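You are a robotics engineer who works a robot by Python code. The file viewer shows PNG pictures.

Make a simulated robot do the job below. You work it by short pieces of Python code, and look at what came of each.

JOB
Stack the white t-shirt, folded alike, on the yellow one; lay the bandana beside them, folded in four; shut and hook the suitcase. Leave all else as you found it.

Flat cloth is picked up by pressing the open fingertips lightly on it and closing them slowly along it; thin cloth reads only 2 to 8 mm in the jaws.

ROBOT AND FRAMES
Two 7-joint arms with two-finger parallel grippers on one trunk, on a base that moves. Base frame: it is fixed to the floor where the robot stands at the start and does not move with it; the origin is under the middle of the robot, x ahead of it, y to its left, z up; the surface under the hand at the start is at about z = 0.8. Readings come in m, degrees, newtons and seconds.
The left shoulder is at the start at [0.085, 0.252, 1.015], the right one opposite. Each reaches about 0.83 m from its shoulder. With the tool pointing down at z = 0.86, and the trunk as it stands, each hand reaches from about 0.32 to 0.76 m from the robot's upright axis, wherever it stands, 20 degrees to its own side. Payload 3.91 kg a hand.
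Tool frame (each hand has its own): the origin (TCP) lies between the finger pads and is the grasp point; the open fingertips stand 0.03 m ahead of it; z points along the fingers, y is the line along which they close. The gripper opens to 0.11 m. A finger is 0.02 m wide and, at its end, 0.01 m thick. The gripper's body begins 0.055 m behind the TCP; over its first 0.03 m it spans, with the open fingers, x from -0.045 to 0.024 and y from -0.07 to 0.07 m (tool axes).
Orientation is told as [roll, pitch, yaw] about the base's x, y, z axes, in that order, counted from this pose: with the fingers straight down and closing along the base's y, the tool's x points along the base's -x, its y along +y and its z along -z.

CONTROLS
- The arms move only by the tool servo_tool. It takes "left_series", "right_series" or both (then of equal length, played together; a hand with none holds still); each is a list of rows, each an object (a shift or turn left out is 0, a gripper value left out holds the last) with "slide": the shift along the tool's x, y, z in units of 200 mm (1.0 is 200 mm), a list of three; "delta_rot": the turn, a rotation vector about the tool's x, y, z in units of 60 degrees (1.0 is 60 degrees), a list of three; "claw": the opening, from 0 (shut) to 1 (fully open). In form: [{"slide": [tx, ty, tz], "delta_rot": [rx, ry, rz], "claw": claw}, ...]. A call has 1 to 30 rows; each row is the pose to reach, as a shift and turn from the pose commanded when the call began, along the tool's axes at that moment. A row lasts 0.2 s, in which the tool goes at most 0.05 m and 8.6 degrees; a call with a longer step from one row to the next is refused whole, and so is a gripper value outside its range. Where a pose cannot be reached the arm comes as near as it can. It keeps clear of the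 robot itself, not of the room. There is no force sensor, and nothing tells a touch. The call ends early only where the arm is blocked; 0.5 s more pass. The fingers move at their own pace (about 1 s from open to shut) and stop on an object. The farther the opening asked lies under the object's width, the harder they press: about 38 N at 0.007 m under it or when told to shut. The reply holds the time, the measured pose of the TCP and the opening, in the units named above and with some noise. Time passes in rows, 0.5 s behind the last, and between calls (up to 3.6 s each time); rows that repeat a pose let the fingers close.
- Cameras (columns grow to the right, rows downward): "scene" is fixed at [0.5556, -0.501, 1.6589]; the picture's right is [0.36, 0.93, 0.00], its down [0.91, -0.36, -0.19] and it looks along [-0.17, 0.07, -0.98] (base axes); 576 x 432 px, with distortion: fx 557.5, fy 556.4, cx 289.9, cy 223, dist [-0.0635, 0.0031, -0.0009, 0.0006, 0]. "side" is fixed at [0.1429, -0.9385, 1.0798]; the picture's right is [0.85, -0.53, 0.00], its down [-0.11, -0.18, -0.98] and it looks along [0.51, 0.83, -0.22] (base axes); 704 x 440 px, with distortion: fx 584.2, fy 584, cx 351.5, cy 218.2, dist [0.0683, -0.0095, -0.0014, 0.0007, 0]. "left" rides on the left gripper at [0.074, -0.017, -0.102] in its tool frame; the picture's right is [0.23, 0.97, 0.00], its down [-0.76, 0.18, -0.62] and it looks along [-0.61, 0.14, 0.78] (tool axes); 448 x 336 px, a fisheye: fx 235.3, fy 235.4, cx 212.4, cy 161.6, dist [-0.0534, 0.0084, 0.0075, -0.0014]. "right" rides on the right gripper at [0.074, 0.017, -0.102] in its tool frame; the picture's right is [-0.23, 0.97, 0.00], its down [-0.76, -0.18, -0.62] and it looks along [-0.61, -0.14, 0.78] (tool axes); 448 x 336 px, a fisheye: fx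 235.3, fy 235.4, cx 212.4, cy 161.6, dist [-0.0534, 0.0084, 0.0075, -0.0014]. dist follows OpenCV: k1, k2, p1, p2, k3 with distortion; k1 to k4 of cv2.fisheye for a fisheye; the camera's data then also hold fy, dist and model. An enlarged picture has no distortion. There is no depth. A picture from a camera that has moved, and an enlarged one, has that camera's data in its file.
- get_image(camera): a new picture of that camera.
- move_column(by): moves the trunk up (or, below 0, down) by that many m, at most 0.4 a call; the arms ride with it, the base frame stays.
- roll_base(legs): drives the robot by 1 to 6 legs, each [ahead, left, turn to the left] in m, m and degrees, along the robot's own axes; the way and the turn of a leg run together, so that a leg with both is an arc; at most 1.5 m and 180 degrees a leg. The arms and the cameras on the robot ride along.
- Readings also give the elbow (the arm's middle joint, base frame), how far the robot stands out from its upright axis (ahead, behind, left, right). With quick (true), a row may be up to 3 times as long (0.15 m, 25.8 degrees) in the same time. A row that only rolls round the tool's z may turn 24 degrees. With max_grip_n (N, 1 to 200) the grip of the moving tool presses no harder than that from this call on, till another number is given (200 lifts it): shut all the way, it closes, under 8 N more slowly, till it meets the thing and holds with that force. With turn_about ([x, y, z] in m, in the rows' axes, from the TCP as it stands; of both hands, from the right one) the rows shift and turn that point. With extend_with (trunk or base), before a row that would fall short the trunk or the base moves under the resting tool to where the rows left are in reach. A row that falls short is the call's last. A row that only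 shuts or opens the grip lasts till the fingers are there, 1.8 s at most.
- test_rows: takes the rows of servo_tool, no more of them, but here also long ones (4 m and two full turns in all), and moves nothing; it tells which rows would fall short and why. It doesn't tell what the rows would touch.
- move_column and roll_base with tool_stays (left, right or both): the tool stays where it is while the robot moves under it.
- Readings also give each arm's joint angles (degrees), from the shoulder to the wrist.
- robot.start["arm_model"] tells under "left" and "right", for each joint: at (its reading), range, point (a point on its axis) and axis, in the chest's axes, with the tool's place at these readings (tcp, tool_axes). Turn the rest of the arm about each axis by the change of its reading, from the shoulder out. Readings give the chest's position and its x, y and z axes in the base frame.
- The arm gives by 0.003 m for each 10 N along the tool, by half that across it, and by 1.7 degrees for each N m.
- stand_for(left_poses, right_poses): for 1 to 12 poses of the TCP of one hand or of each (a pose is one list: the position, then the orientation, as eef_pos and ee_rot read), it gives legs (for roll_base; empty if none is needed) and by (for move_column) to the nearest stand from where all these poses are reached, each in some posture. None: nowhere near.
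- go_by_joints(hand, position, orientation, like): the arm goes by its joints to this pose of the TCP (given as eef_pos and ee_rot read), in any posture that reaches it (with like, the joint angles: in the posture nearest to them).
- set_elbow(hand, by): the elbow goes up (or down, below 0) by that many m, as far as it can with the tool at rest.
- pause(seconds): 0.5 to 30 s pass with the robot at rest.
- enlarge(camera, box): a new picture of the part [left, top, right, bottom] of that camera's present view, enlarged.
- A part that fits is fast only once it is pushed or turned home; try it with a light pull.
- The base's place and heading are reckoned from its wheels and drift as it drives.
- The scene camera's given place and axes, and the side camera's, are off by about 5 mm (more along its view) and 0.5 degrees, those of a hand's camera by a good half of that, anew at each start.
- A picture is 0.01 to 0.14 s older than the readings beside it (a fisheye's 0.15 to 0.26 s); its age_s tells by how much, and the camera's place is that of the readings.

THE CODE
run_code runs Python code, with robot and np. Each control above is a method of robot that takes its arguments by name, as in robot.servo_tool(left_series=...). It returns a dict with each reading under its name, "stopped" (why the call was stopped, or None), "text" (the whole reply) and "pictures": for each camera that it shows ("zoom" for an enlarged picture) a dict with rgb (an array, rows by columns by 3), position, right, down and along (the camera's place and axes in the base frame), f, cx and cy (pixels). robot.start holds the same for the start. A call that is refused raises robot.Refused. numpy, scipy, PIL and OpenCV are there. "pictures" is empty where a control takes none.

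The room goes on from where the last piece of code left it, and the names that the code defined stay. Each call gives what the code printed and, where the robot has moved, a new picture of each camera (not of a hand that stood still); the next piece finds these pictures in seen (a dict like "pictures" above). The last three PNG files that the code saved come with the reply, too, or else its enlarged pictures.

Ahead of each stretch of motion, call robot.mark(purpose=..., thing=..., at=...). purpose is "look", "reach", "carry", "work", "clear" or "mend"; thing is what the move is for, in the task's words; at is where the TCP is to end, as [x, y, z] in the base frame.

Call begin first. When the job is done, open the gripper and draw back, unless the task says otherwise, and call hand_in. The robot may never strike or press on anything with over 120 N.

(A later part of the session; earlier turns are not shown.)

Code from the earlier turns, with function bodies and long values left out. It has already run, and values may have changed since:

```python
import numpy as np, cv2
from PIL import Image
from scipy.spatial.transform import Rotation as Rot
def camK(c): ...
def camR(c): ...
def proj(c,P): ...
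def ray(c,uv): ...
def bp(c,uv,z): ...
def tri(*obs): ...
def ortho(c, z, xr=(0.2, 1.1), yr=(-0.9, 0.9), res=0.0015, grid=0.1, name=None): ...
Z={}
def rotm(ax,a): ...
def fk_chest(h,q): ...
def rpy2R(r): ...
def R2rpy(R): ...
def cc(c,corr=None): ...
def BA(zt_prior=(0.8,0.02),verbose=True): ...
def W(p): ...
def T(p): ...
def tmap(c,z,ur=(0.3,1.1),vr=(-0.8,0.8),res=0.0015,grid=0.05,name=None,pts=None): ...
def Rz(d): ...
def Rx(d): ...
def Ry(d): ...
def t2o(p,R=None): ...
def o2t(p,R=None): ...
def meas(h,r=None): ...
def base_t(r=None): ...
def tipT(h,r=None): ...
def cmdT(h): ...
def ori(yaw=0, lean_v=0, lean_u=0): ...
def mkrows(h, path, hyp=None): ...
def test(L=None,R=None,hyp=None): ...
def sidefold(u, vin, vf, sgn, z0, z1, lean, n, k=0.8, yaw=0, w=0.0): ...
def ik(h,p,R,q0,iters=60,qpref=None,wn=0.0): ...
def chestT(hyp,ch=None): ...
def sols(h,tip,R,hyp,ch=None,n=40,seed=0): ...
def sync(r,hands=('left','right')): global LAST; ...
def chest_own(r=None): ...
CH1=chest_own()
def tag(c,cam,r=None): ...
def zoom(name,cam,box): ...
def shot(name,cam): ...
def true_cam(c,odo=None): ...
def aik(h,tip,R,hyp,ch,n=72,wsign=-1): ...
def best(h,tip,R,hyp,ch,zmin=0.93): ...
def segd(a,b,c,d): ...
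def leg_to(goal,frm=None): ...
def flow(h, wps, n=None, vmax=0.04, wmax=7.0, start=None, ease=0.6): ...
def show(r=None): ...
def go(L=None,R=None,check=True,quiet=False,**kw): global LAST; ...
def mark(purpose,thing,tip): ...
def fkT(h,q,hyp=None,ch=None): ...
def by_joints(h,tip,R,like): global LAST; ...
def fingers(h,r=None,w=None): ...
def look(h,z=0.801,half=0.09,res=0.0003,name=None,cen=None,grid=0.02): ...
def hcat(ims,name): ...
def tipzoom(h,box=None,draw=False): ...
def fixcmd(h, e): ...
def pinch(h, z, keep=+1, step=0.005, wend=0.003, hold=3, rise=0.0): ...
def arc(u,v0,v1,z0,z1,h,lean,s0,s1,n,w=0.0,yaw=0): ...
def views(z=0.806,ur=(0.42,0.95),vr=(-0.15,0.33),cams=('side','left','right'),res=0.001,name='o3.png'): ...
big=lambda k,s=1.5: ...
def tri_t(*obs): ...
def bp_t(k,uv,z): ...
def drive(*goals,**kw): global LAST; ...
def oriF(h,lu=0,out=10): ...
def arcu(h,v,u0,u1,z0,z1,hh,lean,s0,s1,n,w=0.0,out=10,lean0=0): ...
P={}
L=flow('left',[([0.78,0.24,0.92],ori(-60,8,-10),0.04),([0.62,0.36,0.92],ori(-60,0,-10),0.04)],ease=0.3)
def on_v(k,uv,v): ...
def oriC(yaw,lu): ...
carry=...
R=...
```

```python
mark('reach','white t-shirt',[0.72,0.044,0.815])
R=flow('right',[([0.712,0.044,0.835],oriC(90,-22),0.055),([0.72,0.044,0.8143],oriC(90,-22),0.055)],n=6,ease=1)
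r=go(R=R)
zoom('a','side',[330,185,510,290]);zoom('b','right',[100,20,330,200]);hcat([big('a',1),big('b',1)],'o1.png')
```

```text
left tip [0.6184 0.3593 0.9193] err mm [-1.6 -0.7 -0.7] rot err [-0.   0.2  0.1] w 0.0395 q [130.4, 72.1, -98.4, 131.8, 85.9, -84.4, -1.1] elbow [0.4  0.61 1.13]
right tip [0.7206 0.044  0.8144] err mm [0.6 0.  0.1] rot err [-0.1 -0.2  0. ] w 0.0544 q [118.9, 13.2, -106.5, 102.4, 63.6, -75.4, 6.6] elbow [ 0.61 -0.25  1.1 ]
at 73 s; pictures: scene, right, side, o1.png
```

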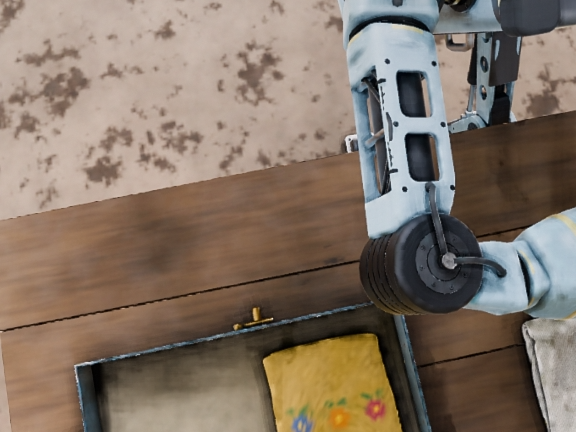

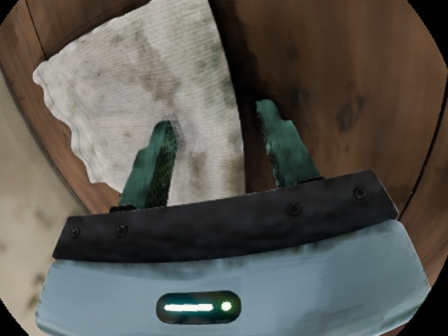

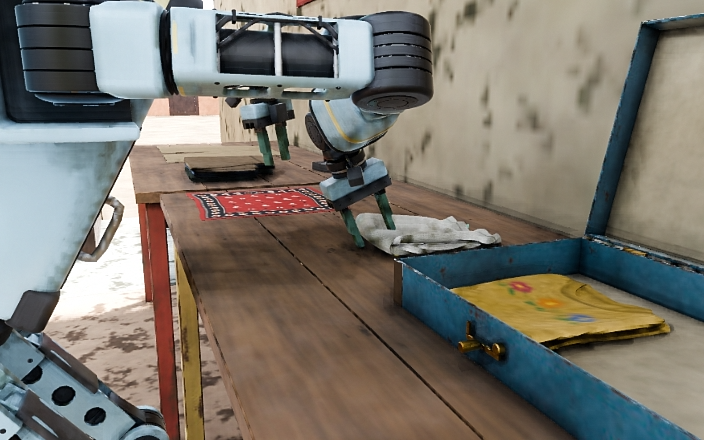

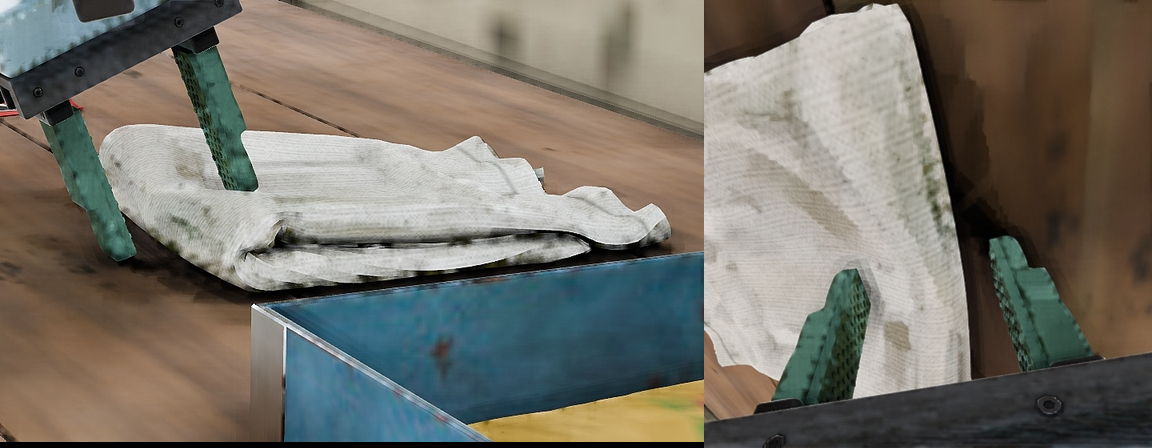

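```python
mark('carry','white t-shirt',[0.70,-0.348,0.84])
R=[]
for w in np.arange(0.05,-0.001,-0.005):
    w=max(float(w),0.0)
    R.append((np.array([np.interp(w,[0,0.03,0.055],[0.724,0.725,0.7205]),0.044,np.interp(w,[0.01,0.03,0.055],[0.8088,0.8103,0.8143])]),oriC(90,-22),w))
r=go(R=R+[R[-1]]*2)
zoom('a','side',[330,185,510,290]);zoom('b','right',[100,20,330,200]);hcat([big('a',1),big('b',1)],'o1.png')
```

```text
left tip [0.6183 0.3593 0.9194] err mm [-1.7 -0.7 -0.6] rot err [0.  0.1 0.1] w 0.0395 q [130.5, 72.1, -98.3, 131.8, 86.0, -84.5, -1.1] elbow [0.4  0.61 1.13]
right tip [0.7245 0.0442 0.8117] err mm [0.5 0.2 2.9] rot err [-0.1 -0.1  0. ] w 0.0063 q [119.2, 12.8, -107.4, 101.2, 63.9, -74.2, 6.4] elbow [ 0.61 -0.25  1.1 ]
at 82 s; pictures: scene, right, side, o1.png
```

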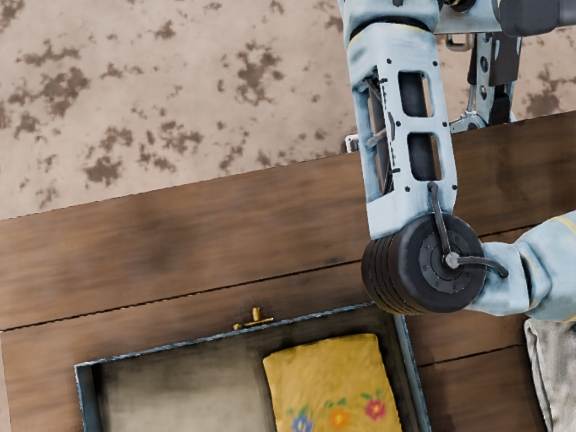

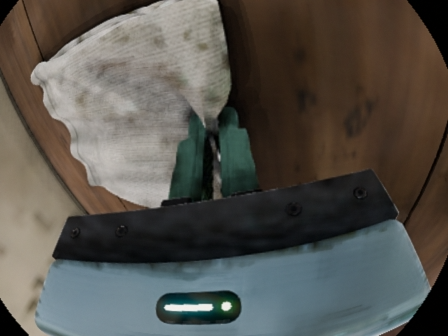

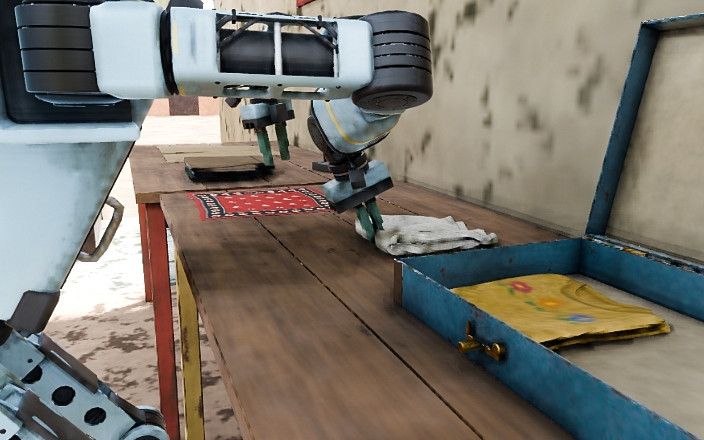

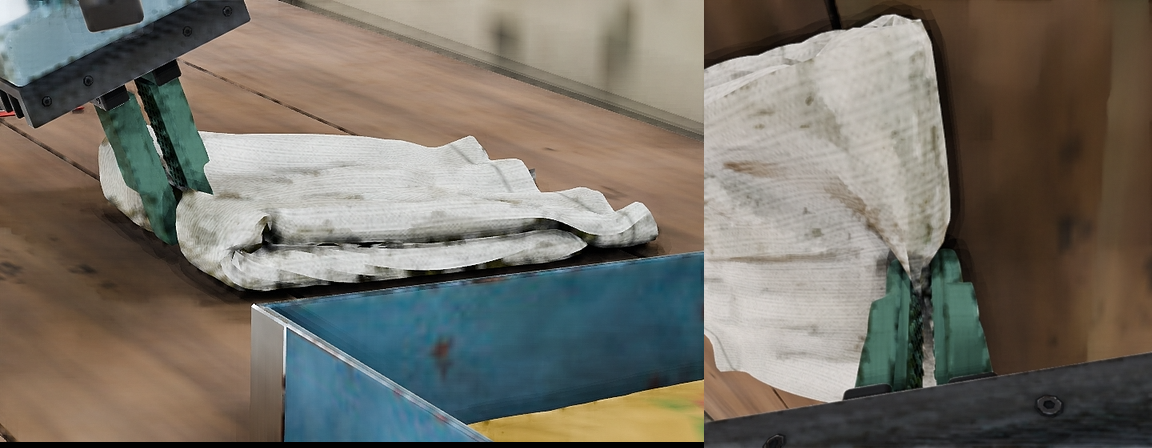

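```python
R=flow('right',[([0.73,0.044,0.87],oriC(90,-22),0.0),([0.755,0.044,0.96],oriC(90,-18),0.0),([0.795,0.044,1.045],oriC(90,-6),0.0)],vmax=0.022)
print(len(R));r=go(R=R)
zoom('a','side',[290,60,530,290]);zoom('b','left',[0,60,220,260]);hcat([big('a',1.3),big('b',1)],'o1.png')
```

```text
16
left tip [0.6184 0.3593 0.9193] err mm [-1.6 -0.7 -0.7] rot err [-0.   0.2  0.1] w 0.0395 q [130.4, 72.1, -98.4, 131.8, 85.9, -84.4, -1.1] elbow [0.4  0.61 1.13]
right tip [0.7961 0.0439 1.0446] err mm [ 1.1 -0.1 -0.4] rot err [0.4 0.  0.4] w 0.006 q [134.9, 5.8, -88.7, 64.4, 98.1, -96.2, -30.2] elbow [ 0.6  -0.2   1.21]
at 86 s; pictures: scene, right, side, o1.png
```

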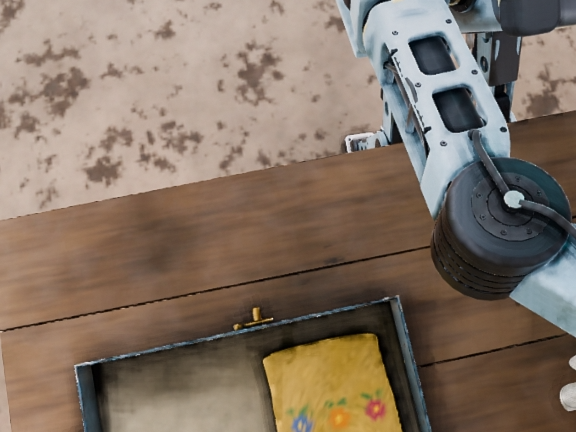

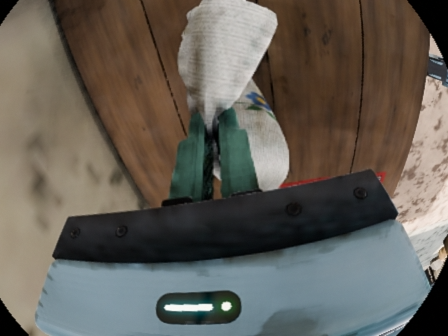

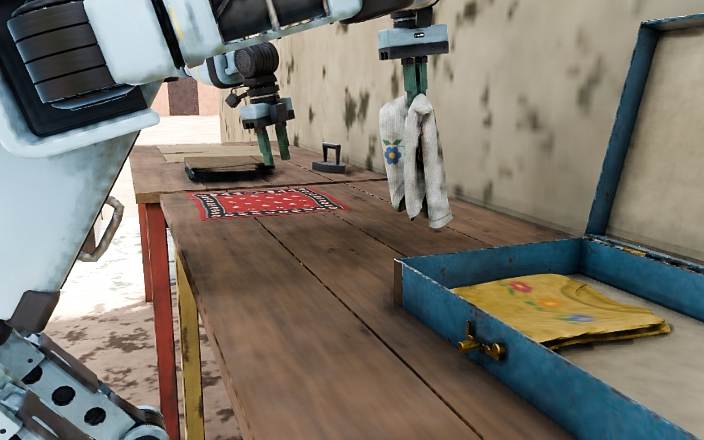

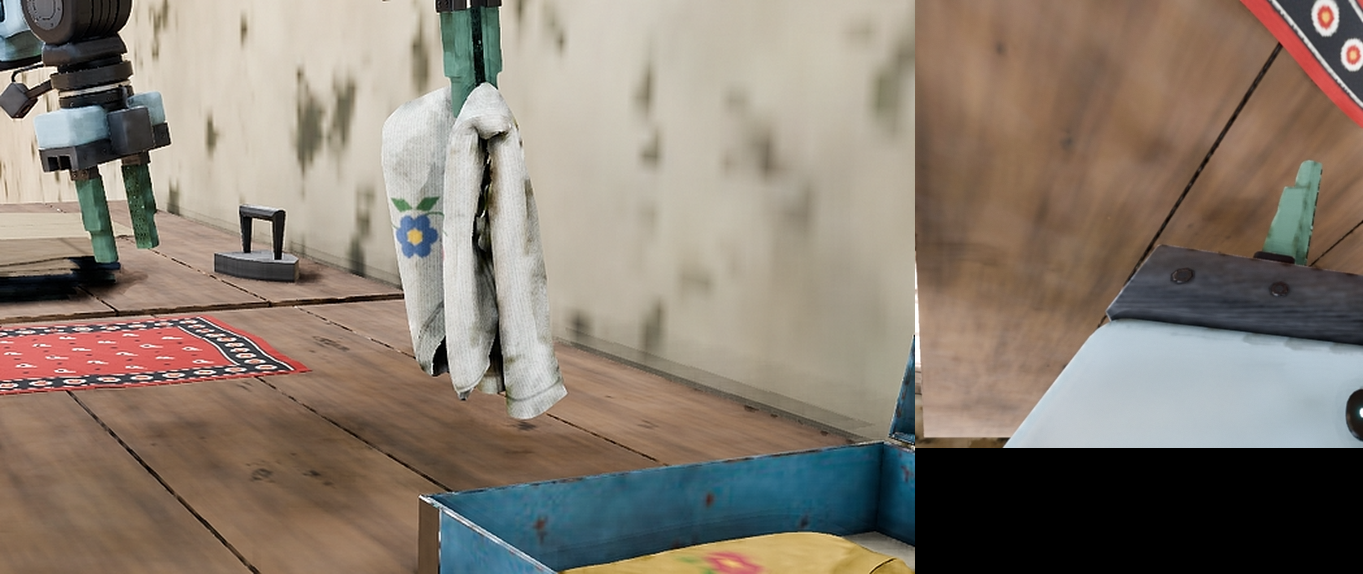

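```python
R=flow('right',[([0.79,-0.01,1.085],oriC(55,-4),0.0),([0.785,-0.11,1.10],oriC(0,-3),0.0),([0.79,-0.23,1.10],oriC(-50,-3),0.0),([0.83,-0.33,1.09],oriC(-85,-5),0.0),([0.865,-0.349,1.055],oriC(-90,-6),0.0)],n=30,ease=0.45)
print(max(np.degrees(Rot.from_matrix(a[1].T@b[1]).magnitude()) for a,b in zip(R[:-1],R[1:])))
r=go(R=R)
zoom('a','side',[430,60,704,350]);zoom('b','right',[60,0,380,220]);hcat([big('a',1.3),big('b',1)],'o1.png')
```

```text
7.521202039958171
left tip [0.6184 0.3593 0.9193] err mm [-1.6 -0.7 -0.7] rot err [-0.   0.2  0.1] w 0.0395 q [130.7, 72.1, -98.2, 131.8, 86.2, -84.7, -1.1] elbow [0.39 0.61 1.13]
right tip [ 0.8664 -0.3473  1.0546] err mm [ 1.4  1.7 -0.4] rot err [-0.1 -0.   0.1] w 0.0053 q [139.8, 38.5, -101.3, 51.1, 100.2, -95.9, 102.8] elbow [ 0.55 -0.39  1.21]
at 94 s; pictures: scene, right, side, o1.png
```

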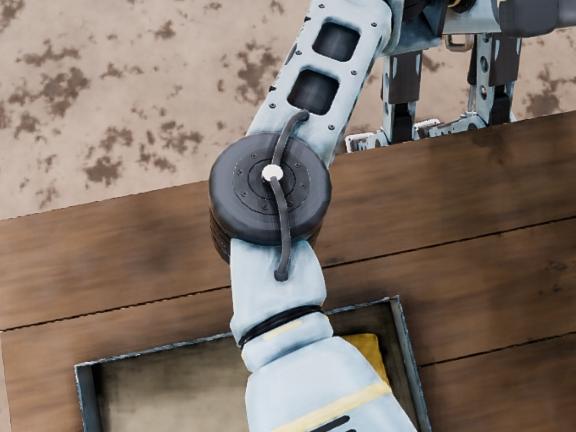

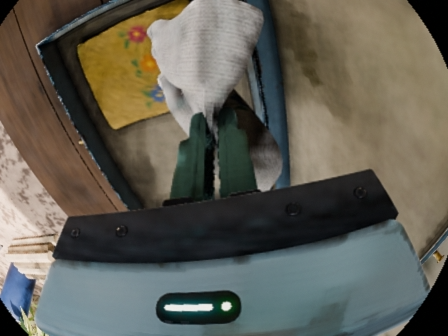

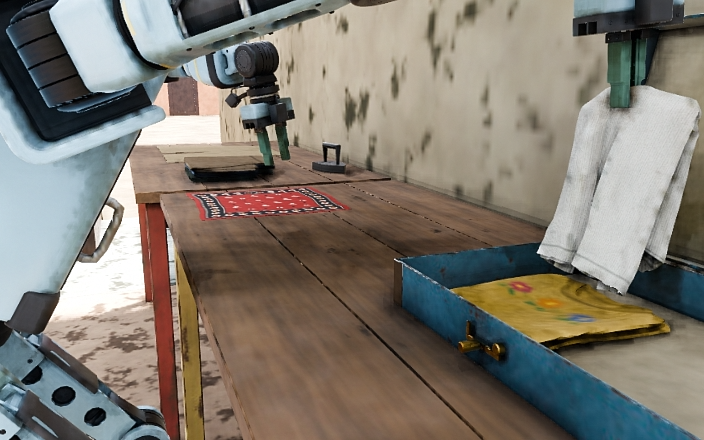

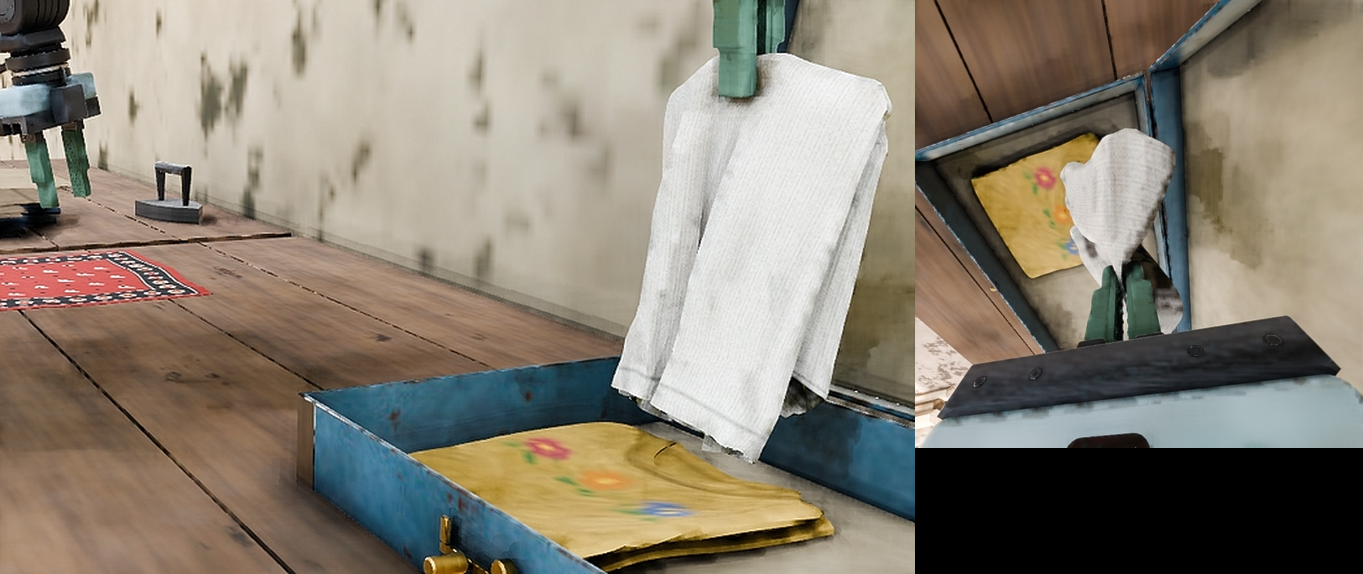

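```python
zoom('a','side',[520,210,700,320]);zoom('b','right',[120,0,290,170]);hcat([big('a',1),big('b',1)],'o1.png')
def on_u(k,uv,u):
    c=true_cam(Z[k],Z[k].get('odo',np.zeros(3)));p=T(c['position']);r=T(ray(c,uv));return p+r*((u-p[0])/r[:,0])[:,None]
views(z=0.82,ur=(0.6,0.97),vr=(-0.5,-0.2),cams=('side','right'),res=0.0007)
```

```text
at 96 s; pictures: o1.png, o3.png
```

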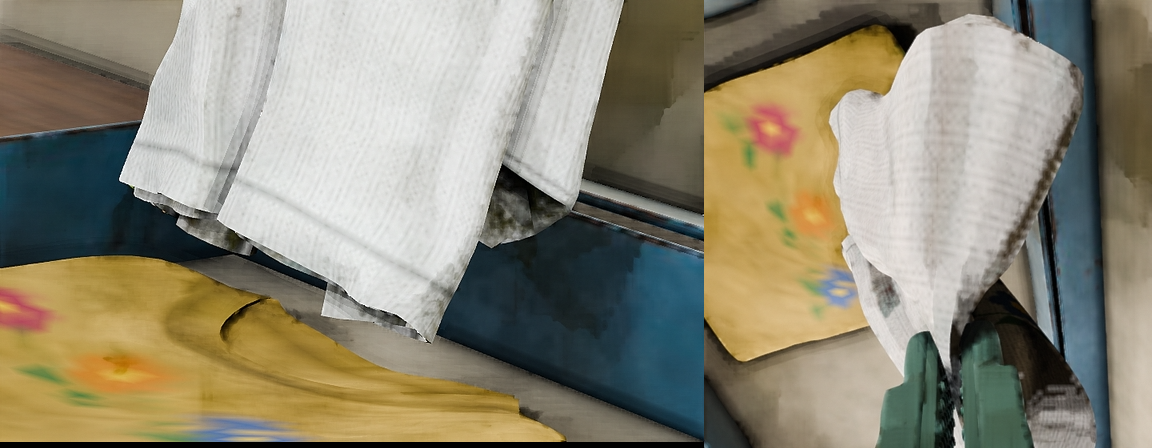

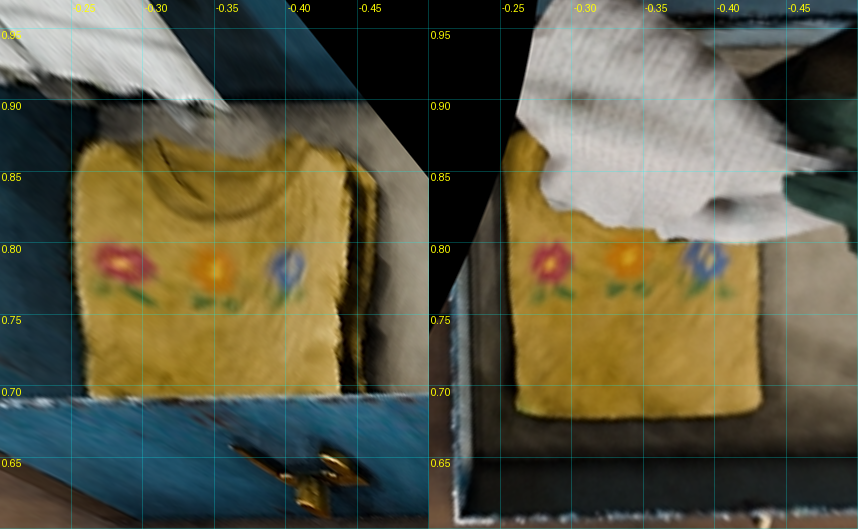

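```python
Z['b']['odo']=np.array([0.005,0.005,0]);Z['a']['odo']=np.zeros(3)
for a,b in(((120,180),(133,108)),((120,180),(133,190)),((432,342),(141,243)),((218,220),(133,190)),((218,220),(141,243))):
    print(a,b,tri_t(('a',*a),('b',*b)))
for u in(0.81,0.83,0.85,0.87,0.89,0.91): print(u,on_u('a',[[120,180],[218,220],[432,342],[572,212],[490,246]],u)[:,1:].round(3).tolist())
print(bp_t('b',[[133,108],[133,190],[141,243],[160,310]],0.845))
```

```text
(120, 180) (133, 108) (array([ 0.8297, -0.2885,  0.8588]), array([1.4, 1.4]))
(120, 180) (133, 190) (array([ 0.8104, -0.322 ,  0.8693]), array([8.5, 8.5]))
(432, 342) (141, 243) (array([ 0.8246, -0.386 ,  0.8388]), array([28.5, 28.5]))
(218, 220) (133, 190) (array([ 0.8203, -0.3333,  0.86  ]), array([6.5, 6.5]))
(218, 220) (141, 243) (array([ 0.8091, -0.3573,  0.8672]), array([1.4, 1.4]))
0.81 [[-0.309, 0.867], [-0.354, 0.866], [-0.438, 0.856], [-0.477, 0.904], [-0.453, 0.888]]
0.83 [[-0.286, 0.858], [-0.332, 0.858], [-0.42, 0.847], [-0.46, 0.897], [-0.436, 0.88]]
0.85 [[-0.262, 0.85], [-0.311, 0.849], [-0.401, 0.838], [-0.443, 0.89], [-0.418, 0.872]]
0.87 [[-0.239, 0.841], [-0.289, 0.841], [-0.383, 0.829], [-0.426, 0.883], [-0.4, 0.865]]
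0.89 [[-0.215, 0.833], [-0.267, 0.832], [-0.365, 0.82], [-0.41, 0.876], [-0.382, 0.857]]
0.91 [[-0.192, 0.824], [-0.245, 0.824], [-0.346, 0.811], [-0.393, 0.869], [-0.365, 0.849]]
[[ 0.8292 -0.2899  0.845 ]
 [ 0.8131 -0.3312  0.845 ]
 [ 0.8063 -0.3637  0.845 ]
 [ 0.8025 -0.4133  0.845 ]]
at 96 s; pictures: none, as the robot has not moved
```

```python
R=flow('right',[([0.872,-0.3445,1.04],oriC(-90,-42),0.0)],n=9)
r=go(R=R)
zoom('a','side',[490,80,704,340]);zoom('b','right',[60,0,380,220]);hcat([big('a',1.3),big('b',1.3)],'o1.png')
```

```text
left tip [0.6183 0.3595 0.9194] err mm [-1.7 -0.5 -0.6] rot err [-0.   0.2  0.1] w 0.0395 q [130.6, 72.1, -98.2, 131.8, 86.2, -84.6, -1.1] elbow [0.39 0.61 1.13]
right tip [ 0.8734 -0.344   1.0408] err mm [1.4 0.5 0.8] rot err [-0.   0.1 -0. ] w 0.0052 q [141.2, 62.2, -104.0, 95.1, 76.0, -60.4, 128.5] elbow [ 0.46 -0.49  1.18]
at 98 s; pictures: scene, right, side, o1.png
```

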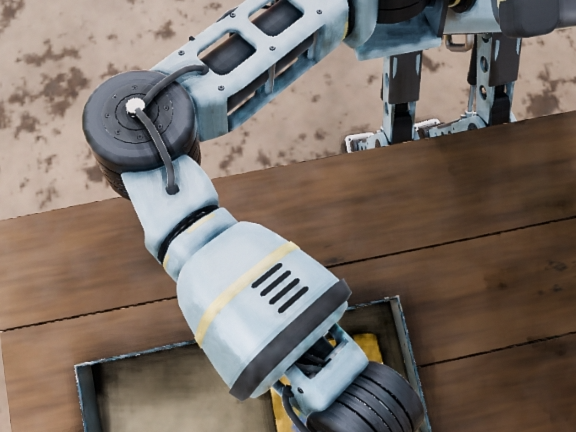

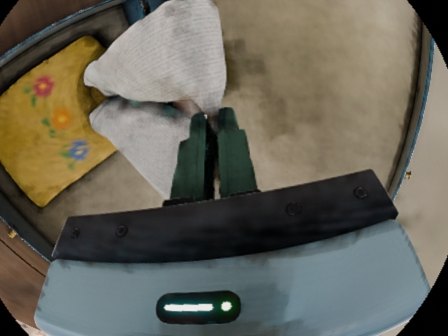

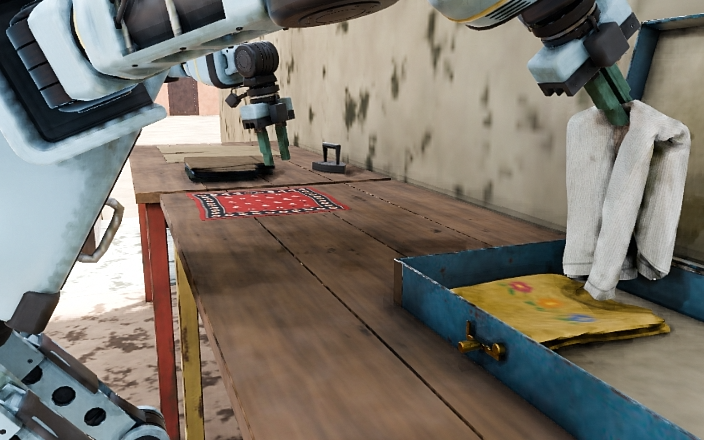

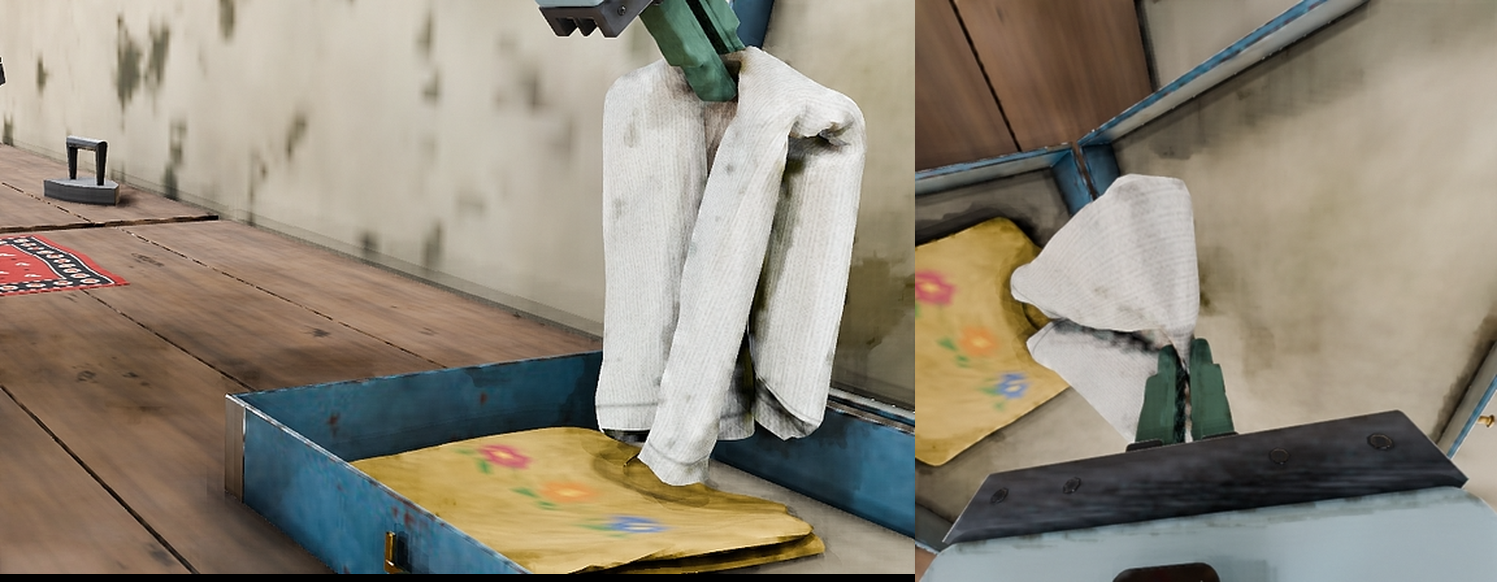

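```python
mark('mend','white t-shirt',[0.875,-0.3445,1.05])
for lu in(0,6,10):
    print(lu,test(R=[([0.875,-0.3445,1.05],oriC(-90,lu),0.0)]))
```

```text
0 every row is in reach
6 right hand would fall short: row 1 (row 1: the arm is stretched; short by 0.003 m and 3.0 degrees; no clear posture reaches the last pose from here; it does with the base 0.1 m ahead and 0.0 to the left; it does with the tool turned by [-5.0, -30.0, 0.0] degrees about the base axes; with extend_with the robot looks for a place from which the rows are in reach)
10 right hand would fall short: row 1 (row 1: the arm is stretched; short by 0.005 m and 7.0 degrees; no clear posture reaches the last pose from here; it does with the base 0.1 m ahead and 0.0 to the left; it does with the tool turned by [-5.0, -30.0, 0.0] degrees about the base axes; with extend_with the robot looks for a place from which the rows are in reach)
at 99 s; pictures: scene, side
```

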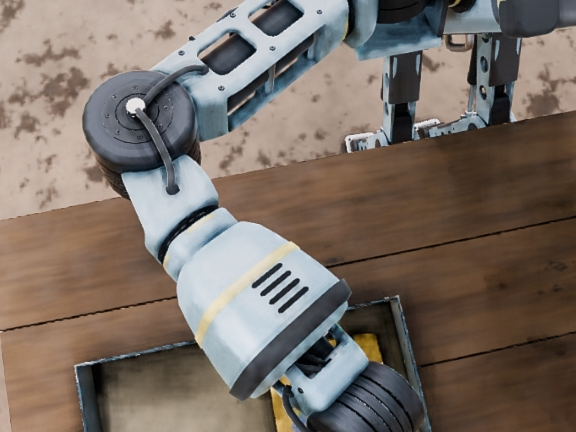

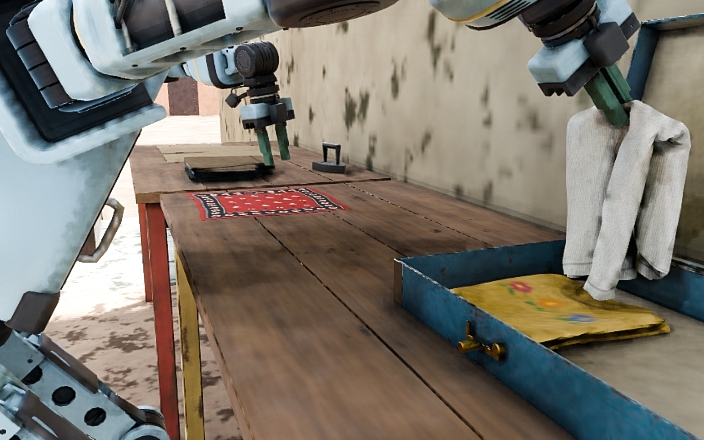

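```python
r=drive([0.255,-0.04,0.8],tool_stays='right');sync(r)
R=flow('right',[([0.865,-0.3445,1.06],oriC(-90,-15),0.0),([0.865,-0.3445,1.065],oriC(-90,10),0.0)],n=11)
r=go(R=R)
zoom('a','side',[490,60,704,340]);zoom('b','right',[60,0,380,220]);hcat([big('a',1.3),big('b',1.3)],'o1.png')
```

```text
None [] base [ 0.2569 -0.0442  0.9   ]
left tip [0.6709 0.2766 0.9181] err mm [-1.6  6.1 -1.9] rot err [-0.   0.2  0.1] w 0.0395 q [130.7, 72.1, -98.1, 131.8, 86.2, -84.7, -1.1] elbow [0.44 0.52 1.13]
right tip [ 0.8737 -0.3422  1.0411] err mm [1.7 2.3 1.1] rot err [-0.1  0.2  0.2] w 0.0052 q [143.3, 60.3, -103.7, 111.7, 69.7, -67.6, 147.3] elbow [ 0.51 -0.57  1.18]
left tip [0.6709 0.2758 0.9179] err mm [-0.  -0.8 -0.2] rot err [ 0.  -0.1 -0.1] w 0.0395 q [130.8, 72.1, -98.1, 131.8, 86.3, -84.7, -1.1] elbow [0.45 0.52 1.13]
right tip [ 0.8645 -0.3443  1.065 ] err mm [-0.5  0.2  0. ] rot err [ 0.1 -0.3  0.2] w 0.0046 q [140.9, 31.5, -101.9, 54.2, 109.4, -109.6, 114.1] elbow [ 0.61 -0.44  1.22]
at 105 s; pictures: scene, right, left, side, o1.png
```

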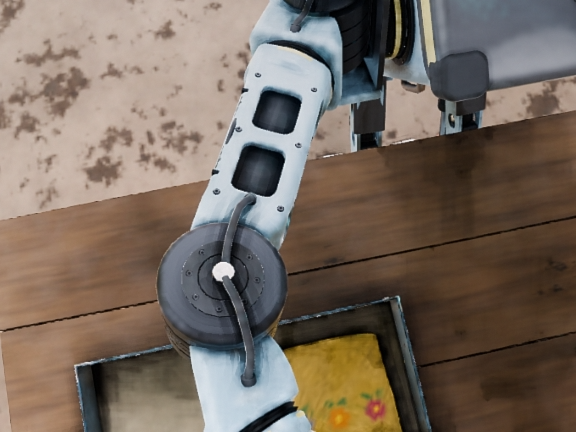

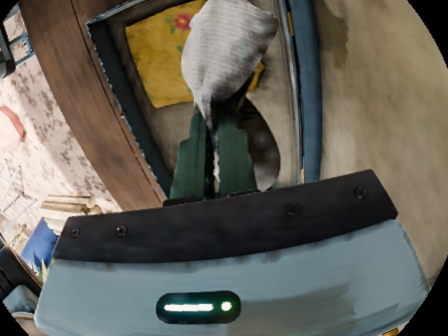

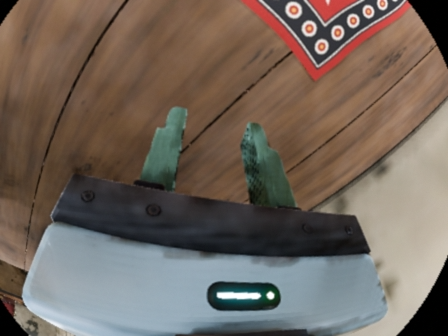

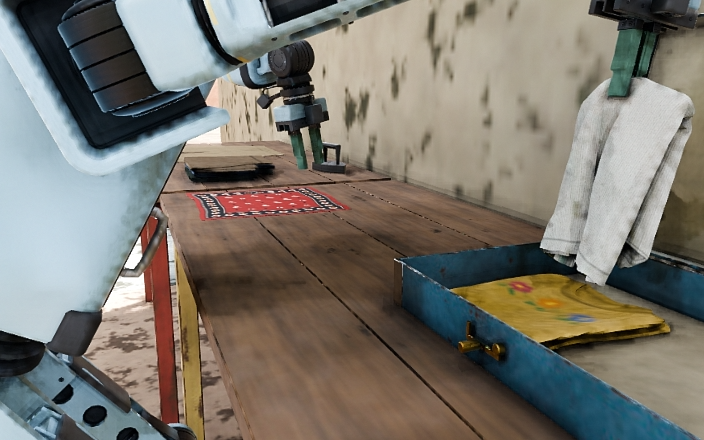

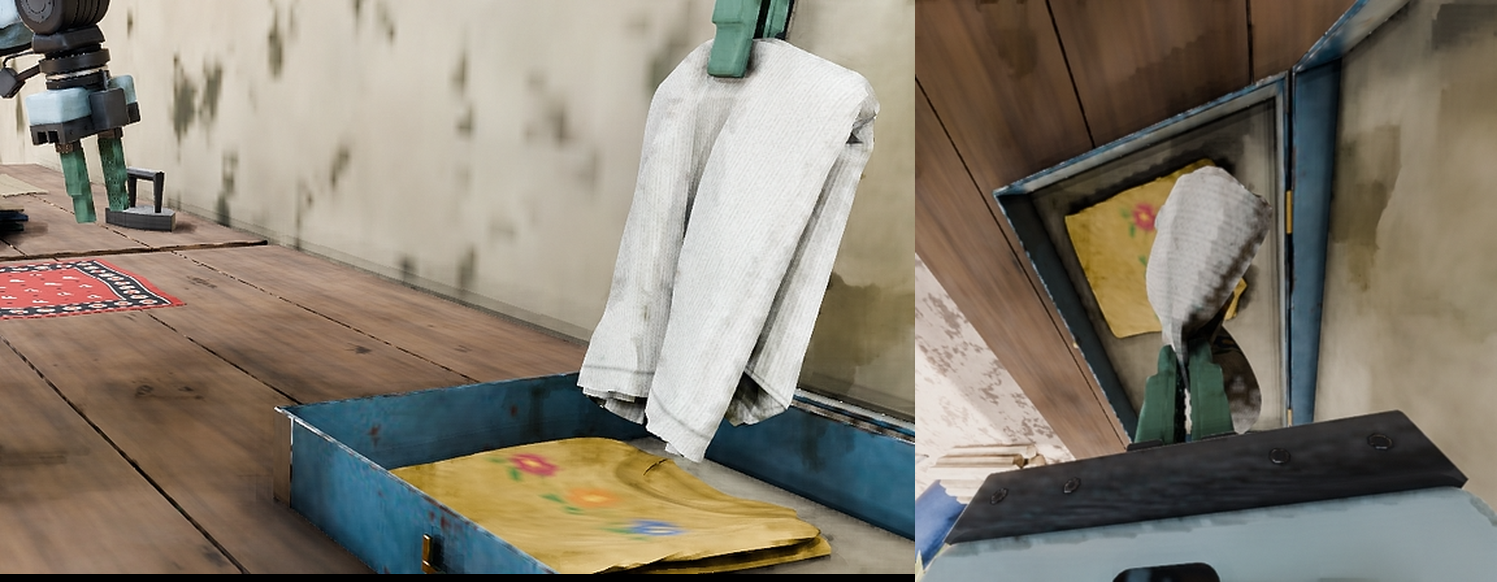

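```python
mark('mend','white t-shirt',[0.63,-0.07,0.825])
R=flow('right',[([0.845,-0.30,1.105],oriC(-90,3),0.0),([0.85,-0.16,1.105],oriC(-90,2),0.0),([0.885,-0.075,1.06],oriC(-90,0),0.0),([0.885,-0.07,1.015],oriC(-90,0),0.0)],n=17,ease=0.5)
R+=flow('right',[([0.83,-0.07,0.975],oriC(-90,0),0.0),([0.75,-0.07,0.90],oriC(-90,-5),0.0),([0.68,-0.07,0.85],oriC(-90,-12),0.0),([0.62,-0.07,0.828],oriC(-90,-18),0.0)],n=13,ease=0.5,start=R[-1])
print(test(R=R))
for p,Rm,w in R[16::3]+R[-1:]:
    b=best('right',p,Rm,base_t(),chest_own());print(p.round(3),round(b[0]),None if b[1] is None else (b[1].round(0),b[2].round(2)))
```

```text
right hand would fall short: row 27, 28, 29, 30 (row 27: joint 1, 3, 7 at its end (1 is at the shoulder); short by 0.02 m and 2.0 degrees; another posture of the arm reaches the last pose; with extend_with the robot looks for a place from which the rows are in reach)
[ 0.885 -0.07   1.015] 15 (array([ 140.,    1., -110.,   48.,  119.,  -90.,  134.]), array([ 0.65, -0.26,  1.22]))
[ 0.835 -0.07   0.979] 26 (array([ 143.,    8., -114.,   70.,  119.,  -81.,  146.]), array([ 0.64, -0.31,  1.23]))
[ 0.77  -0.07   0.918] 15 (array([ 155.,    6., -132.,   94.,  126.,  -55.,  155.]), array([ 0.61, -0.3 ,  1.29]))
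[ 0.699 -0.07   0.861] 0 (array([ 142.,   13., -120.,  114.,   91.,  -60., -172.]), array([ 0.64, -0.34,  1.23]))
[ 0.635 -0.07   0.832] 16 (array([ 151.,    1., -130.,  128.,   77.,  -50., -143.]), array([ 0.62, -0.27,  1.27]))
[ 0.62  -0.07   0.828] 13 (array([ 156.,   -5., -134.,  131.,   74.,  -44., -134.]), array([ 0.61, -0.23,  1.29]))
at 105 s; pictures: scene, side
```

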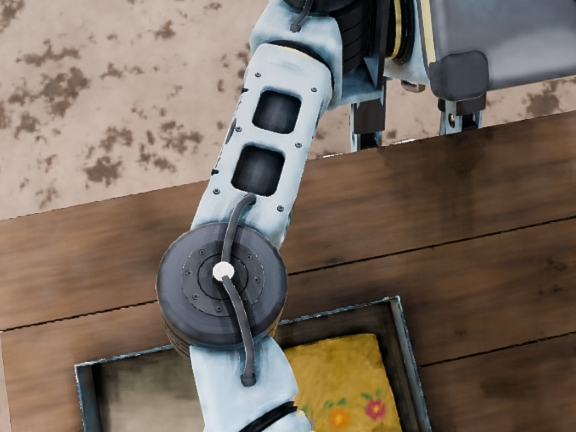

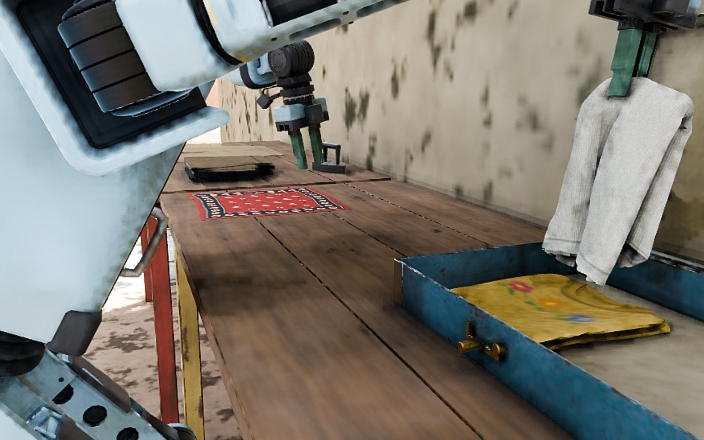

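```python
def laypath(u1,u0=0.85,v=-0.09):
    return [([u0,v,1.06],oriC(-90,0),0.0),([u0,v,1.015],oriC(-90,0),0.0),([u0-0.055,v,0.975],oriC(-90,0),0.0),([u0-0.135,v,0.90],oriC(-90,-3),0.0),([u0-0.2,v,0.85],oriC(-90,-8),0.0),([u1,v,0.828],oriC(-90,-12),0.0)]
for hyp in([0.22,0.1,0],[0.22,0.16,0],[0.22,0.22,0],[0.22,0.1,15],[0.22,0.03,20]):
    hyp=np.array(hyp);P=[([0.85,-0.09,1.105],oriC(-90,0),0.0)]+laypath(0.59)
    print(hyp,test(R=P,hyp=hyp)[:160],[round(best('right',p,Rm,hyp,CH1)[0]) for p,Rm,w in P],best('right',*P[-1][:2],hyp,CH1)[1].round(0))
```

```text
[0.22 0.1  0.  ] every row is in reach [18, 22, 27, 28, 19, 10, 3] [ 150.   35. -140.  141.   68.  -54. -164.]
[0.22 0.16 0.  ] every row is in reach [17, 22, 25, 28, 24, 16, 2] [104.  65. -89. 142.  64. -85. 168.]
[0.22 0.22 0.  ] every row is in reach [17, 21, 25, 27, 32, 17, 3] [ 149.   72. -140.  141.   67.  -66.  162.]
Traceback (most recent call last):
  File "code55", line 6, in <module>
    print(hyp,test(R=P,hyp=hyp)[:160],[round(best('right',p,Rm,hyp,CH1)[0]) for p,Rm,w in P],best('right',*P[-1][:2],hyp,CH1)[1].round(0))
                                                                                             ^^^^^^^^^^^^^^^^^^^^^^^^^^^^^^^^^^^^^^^^^
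AttributeError: 'NoneType' object has no attribute 'round'
at 106 s; pictures: scene, side
```

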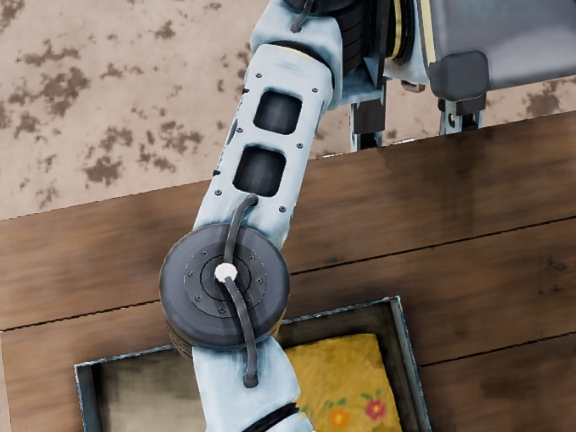

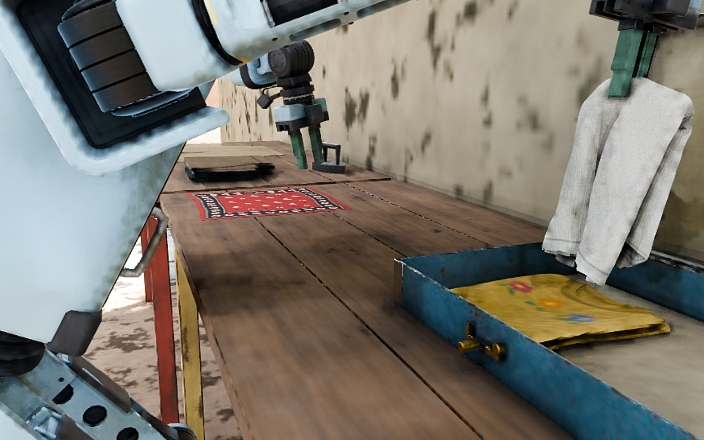

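```python
r=go(R=flow('right',[([0.865,-0.30,1.105],oriC(-90,3),0.0)],n=5))
r=drive([0.215,0.165,0.5]);sync(r)
R=flow('right',laypath(0.59),n=24,ease=0.5)
r=go(R=R)
zoom('a','side',[260,170,500,320]);zoom('b','right',[60,0,440,220]);hcat([big('a',1.2),big('b',1.2)],'o1.png')
```

```text
left tip [0.671  0.2758 0.9178] err mm [ 0.1 -0.8 -0.3] rot err [-0.   0.  -0.1] w 0.0395 q [130.8, 72.1, -98.0, 131.8, 86.3, -84.8, -1.1] elbow [0.45 0.52 1.13]
right tip [ 0.8666 -0.2987  1.1054] err mm [1.6 1.3 0.4] rot err [ 0.1  0.2 -0.2] w 0.0046 q [145.8, 29.4, -101.3, 58.8, 110.7, -106.6, 121.1] elbow [ 0.61 -0.42  1.24]
None [] base [0.2131 0.1627 0.6   ]
left tip [0.6323 0.4789 0.9184] err mm [ 3.5 -2.6  0.3] rot err [ 0.  -0.1 -0.1] w 0.0395 q [130.8, 72.1, -98.0, 131.8, 86.3, -84.8, -1.1] elbow [0.41 0.73 1.13]
right tip [ 0.8237 -0.0962  1.1056] err mm [ 3.8 -0.1  0.6] rot err [ 0.2 -0.2 -0.1] w 0.0046 q [145.8, 29.7, -101.2, 59.6, 110.5, -106.1, 121.4] elbow [ 0.57 -0.22  1.24]
left tip [0.6322 0.4787 0.9185] err mm [-0.1 -0.2  0.1] rot err [0. 0. 0.] w 0.0395 q [130.9, 72.1, -98.0, 131.8, 86.4, -84.8, -1.1] elbow [0.41 0.73 1.13]
right tip [ 0.5894 -0.0917  0.8282] err mm [-0.6 -1.7  0.2] rot err [0.1 0.1 0. ] w 0.0046 q [129.0, 65.2, -117.2, 142.7, 65.7, -73.7, 171.9] elbow [ 0.46 -0.37  1.12]
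at 116 s; pictures: scene, right, left, side, o1.png
```

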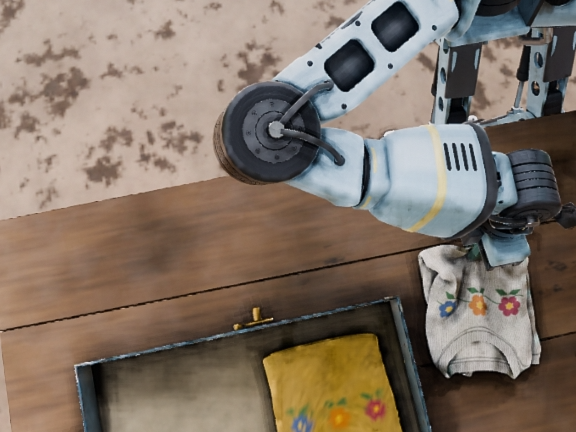

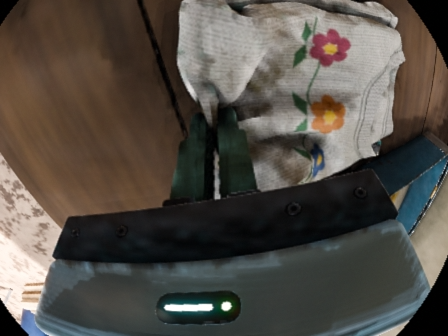

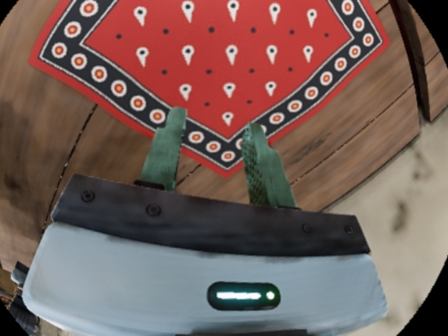

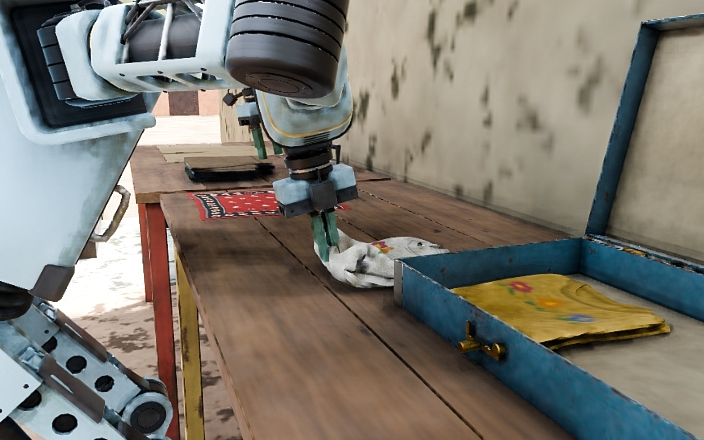

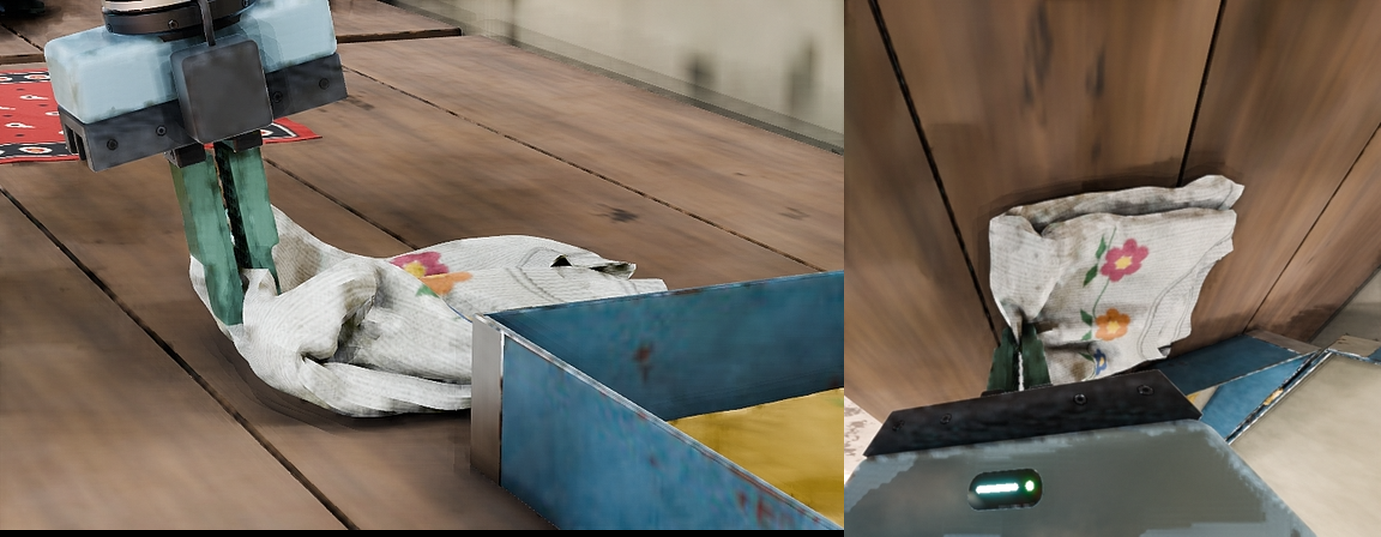

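```python
R=flow('right',[([0.577,-0.09,0.826],oriC(-88,-8),0.032)],n=3,ease=0)
R+=flow('right',[([0.555,-0.09,0.826],oriC(-86,-2),0.032),([0.53,-0.09,0.83],oriC(-84,5),0.032),([0.545,-0.12,0.89],oriC(-50,5),0.032)],n=11,ease=0.4,start=R[-1])
r=go(R=R)
zoom('a','side',[280,200,480,320]);zoom('b','scene',[390,215,570,395]);hcat([big('a',1),big('b',1)],'o1.png')
views(z=0.815,ur=(0.5,0.87),vr=(-0.22,0.05),cams=('scene','right'),res=0.0006)
```

```text
left tip [0.6322 0.4788 0.9185] err mm [-0.1 -0.1  0.1] rot err [0. 0. 0.] w 0.0395 q [131.0, 72.2, -97.9, 131.8, 86.5, -84.9, -1.1] elbow [0.41 0.73 1.13]
right tip [ 0.543  -0.1196  0.888 ] err mm [-2.   0.4 -2. ] rot err [ 0.  -0.   0.2] w 0.0317 q [137.9, 71.7, -110.9, 140.5, 96.0, -85.5, 117.7] elbow [ 0.42 -0.39  1.14]
at 119 s; pictures: scene, right, side, o1.png, o3.png
```

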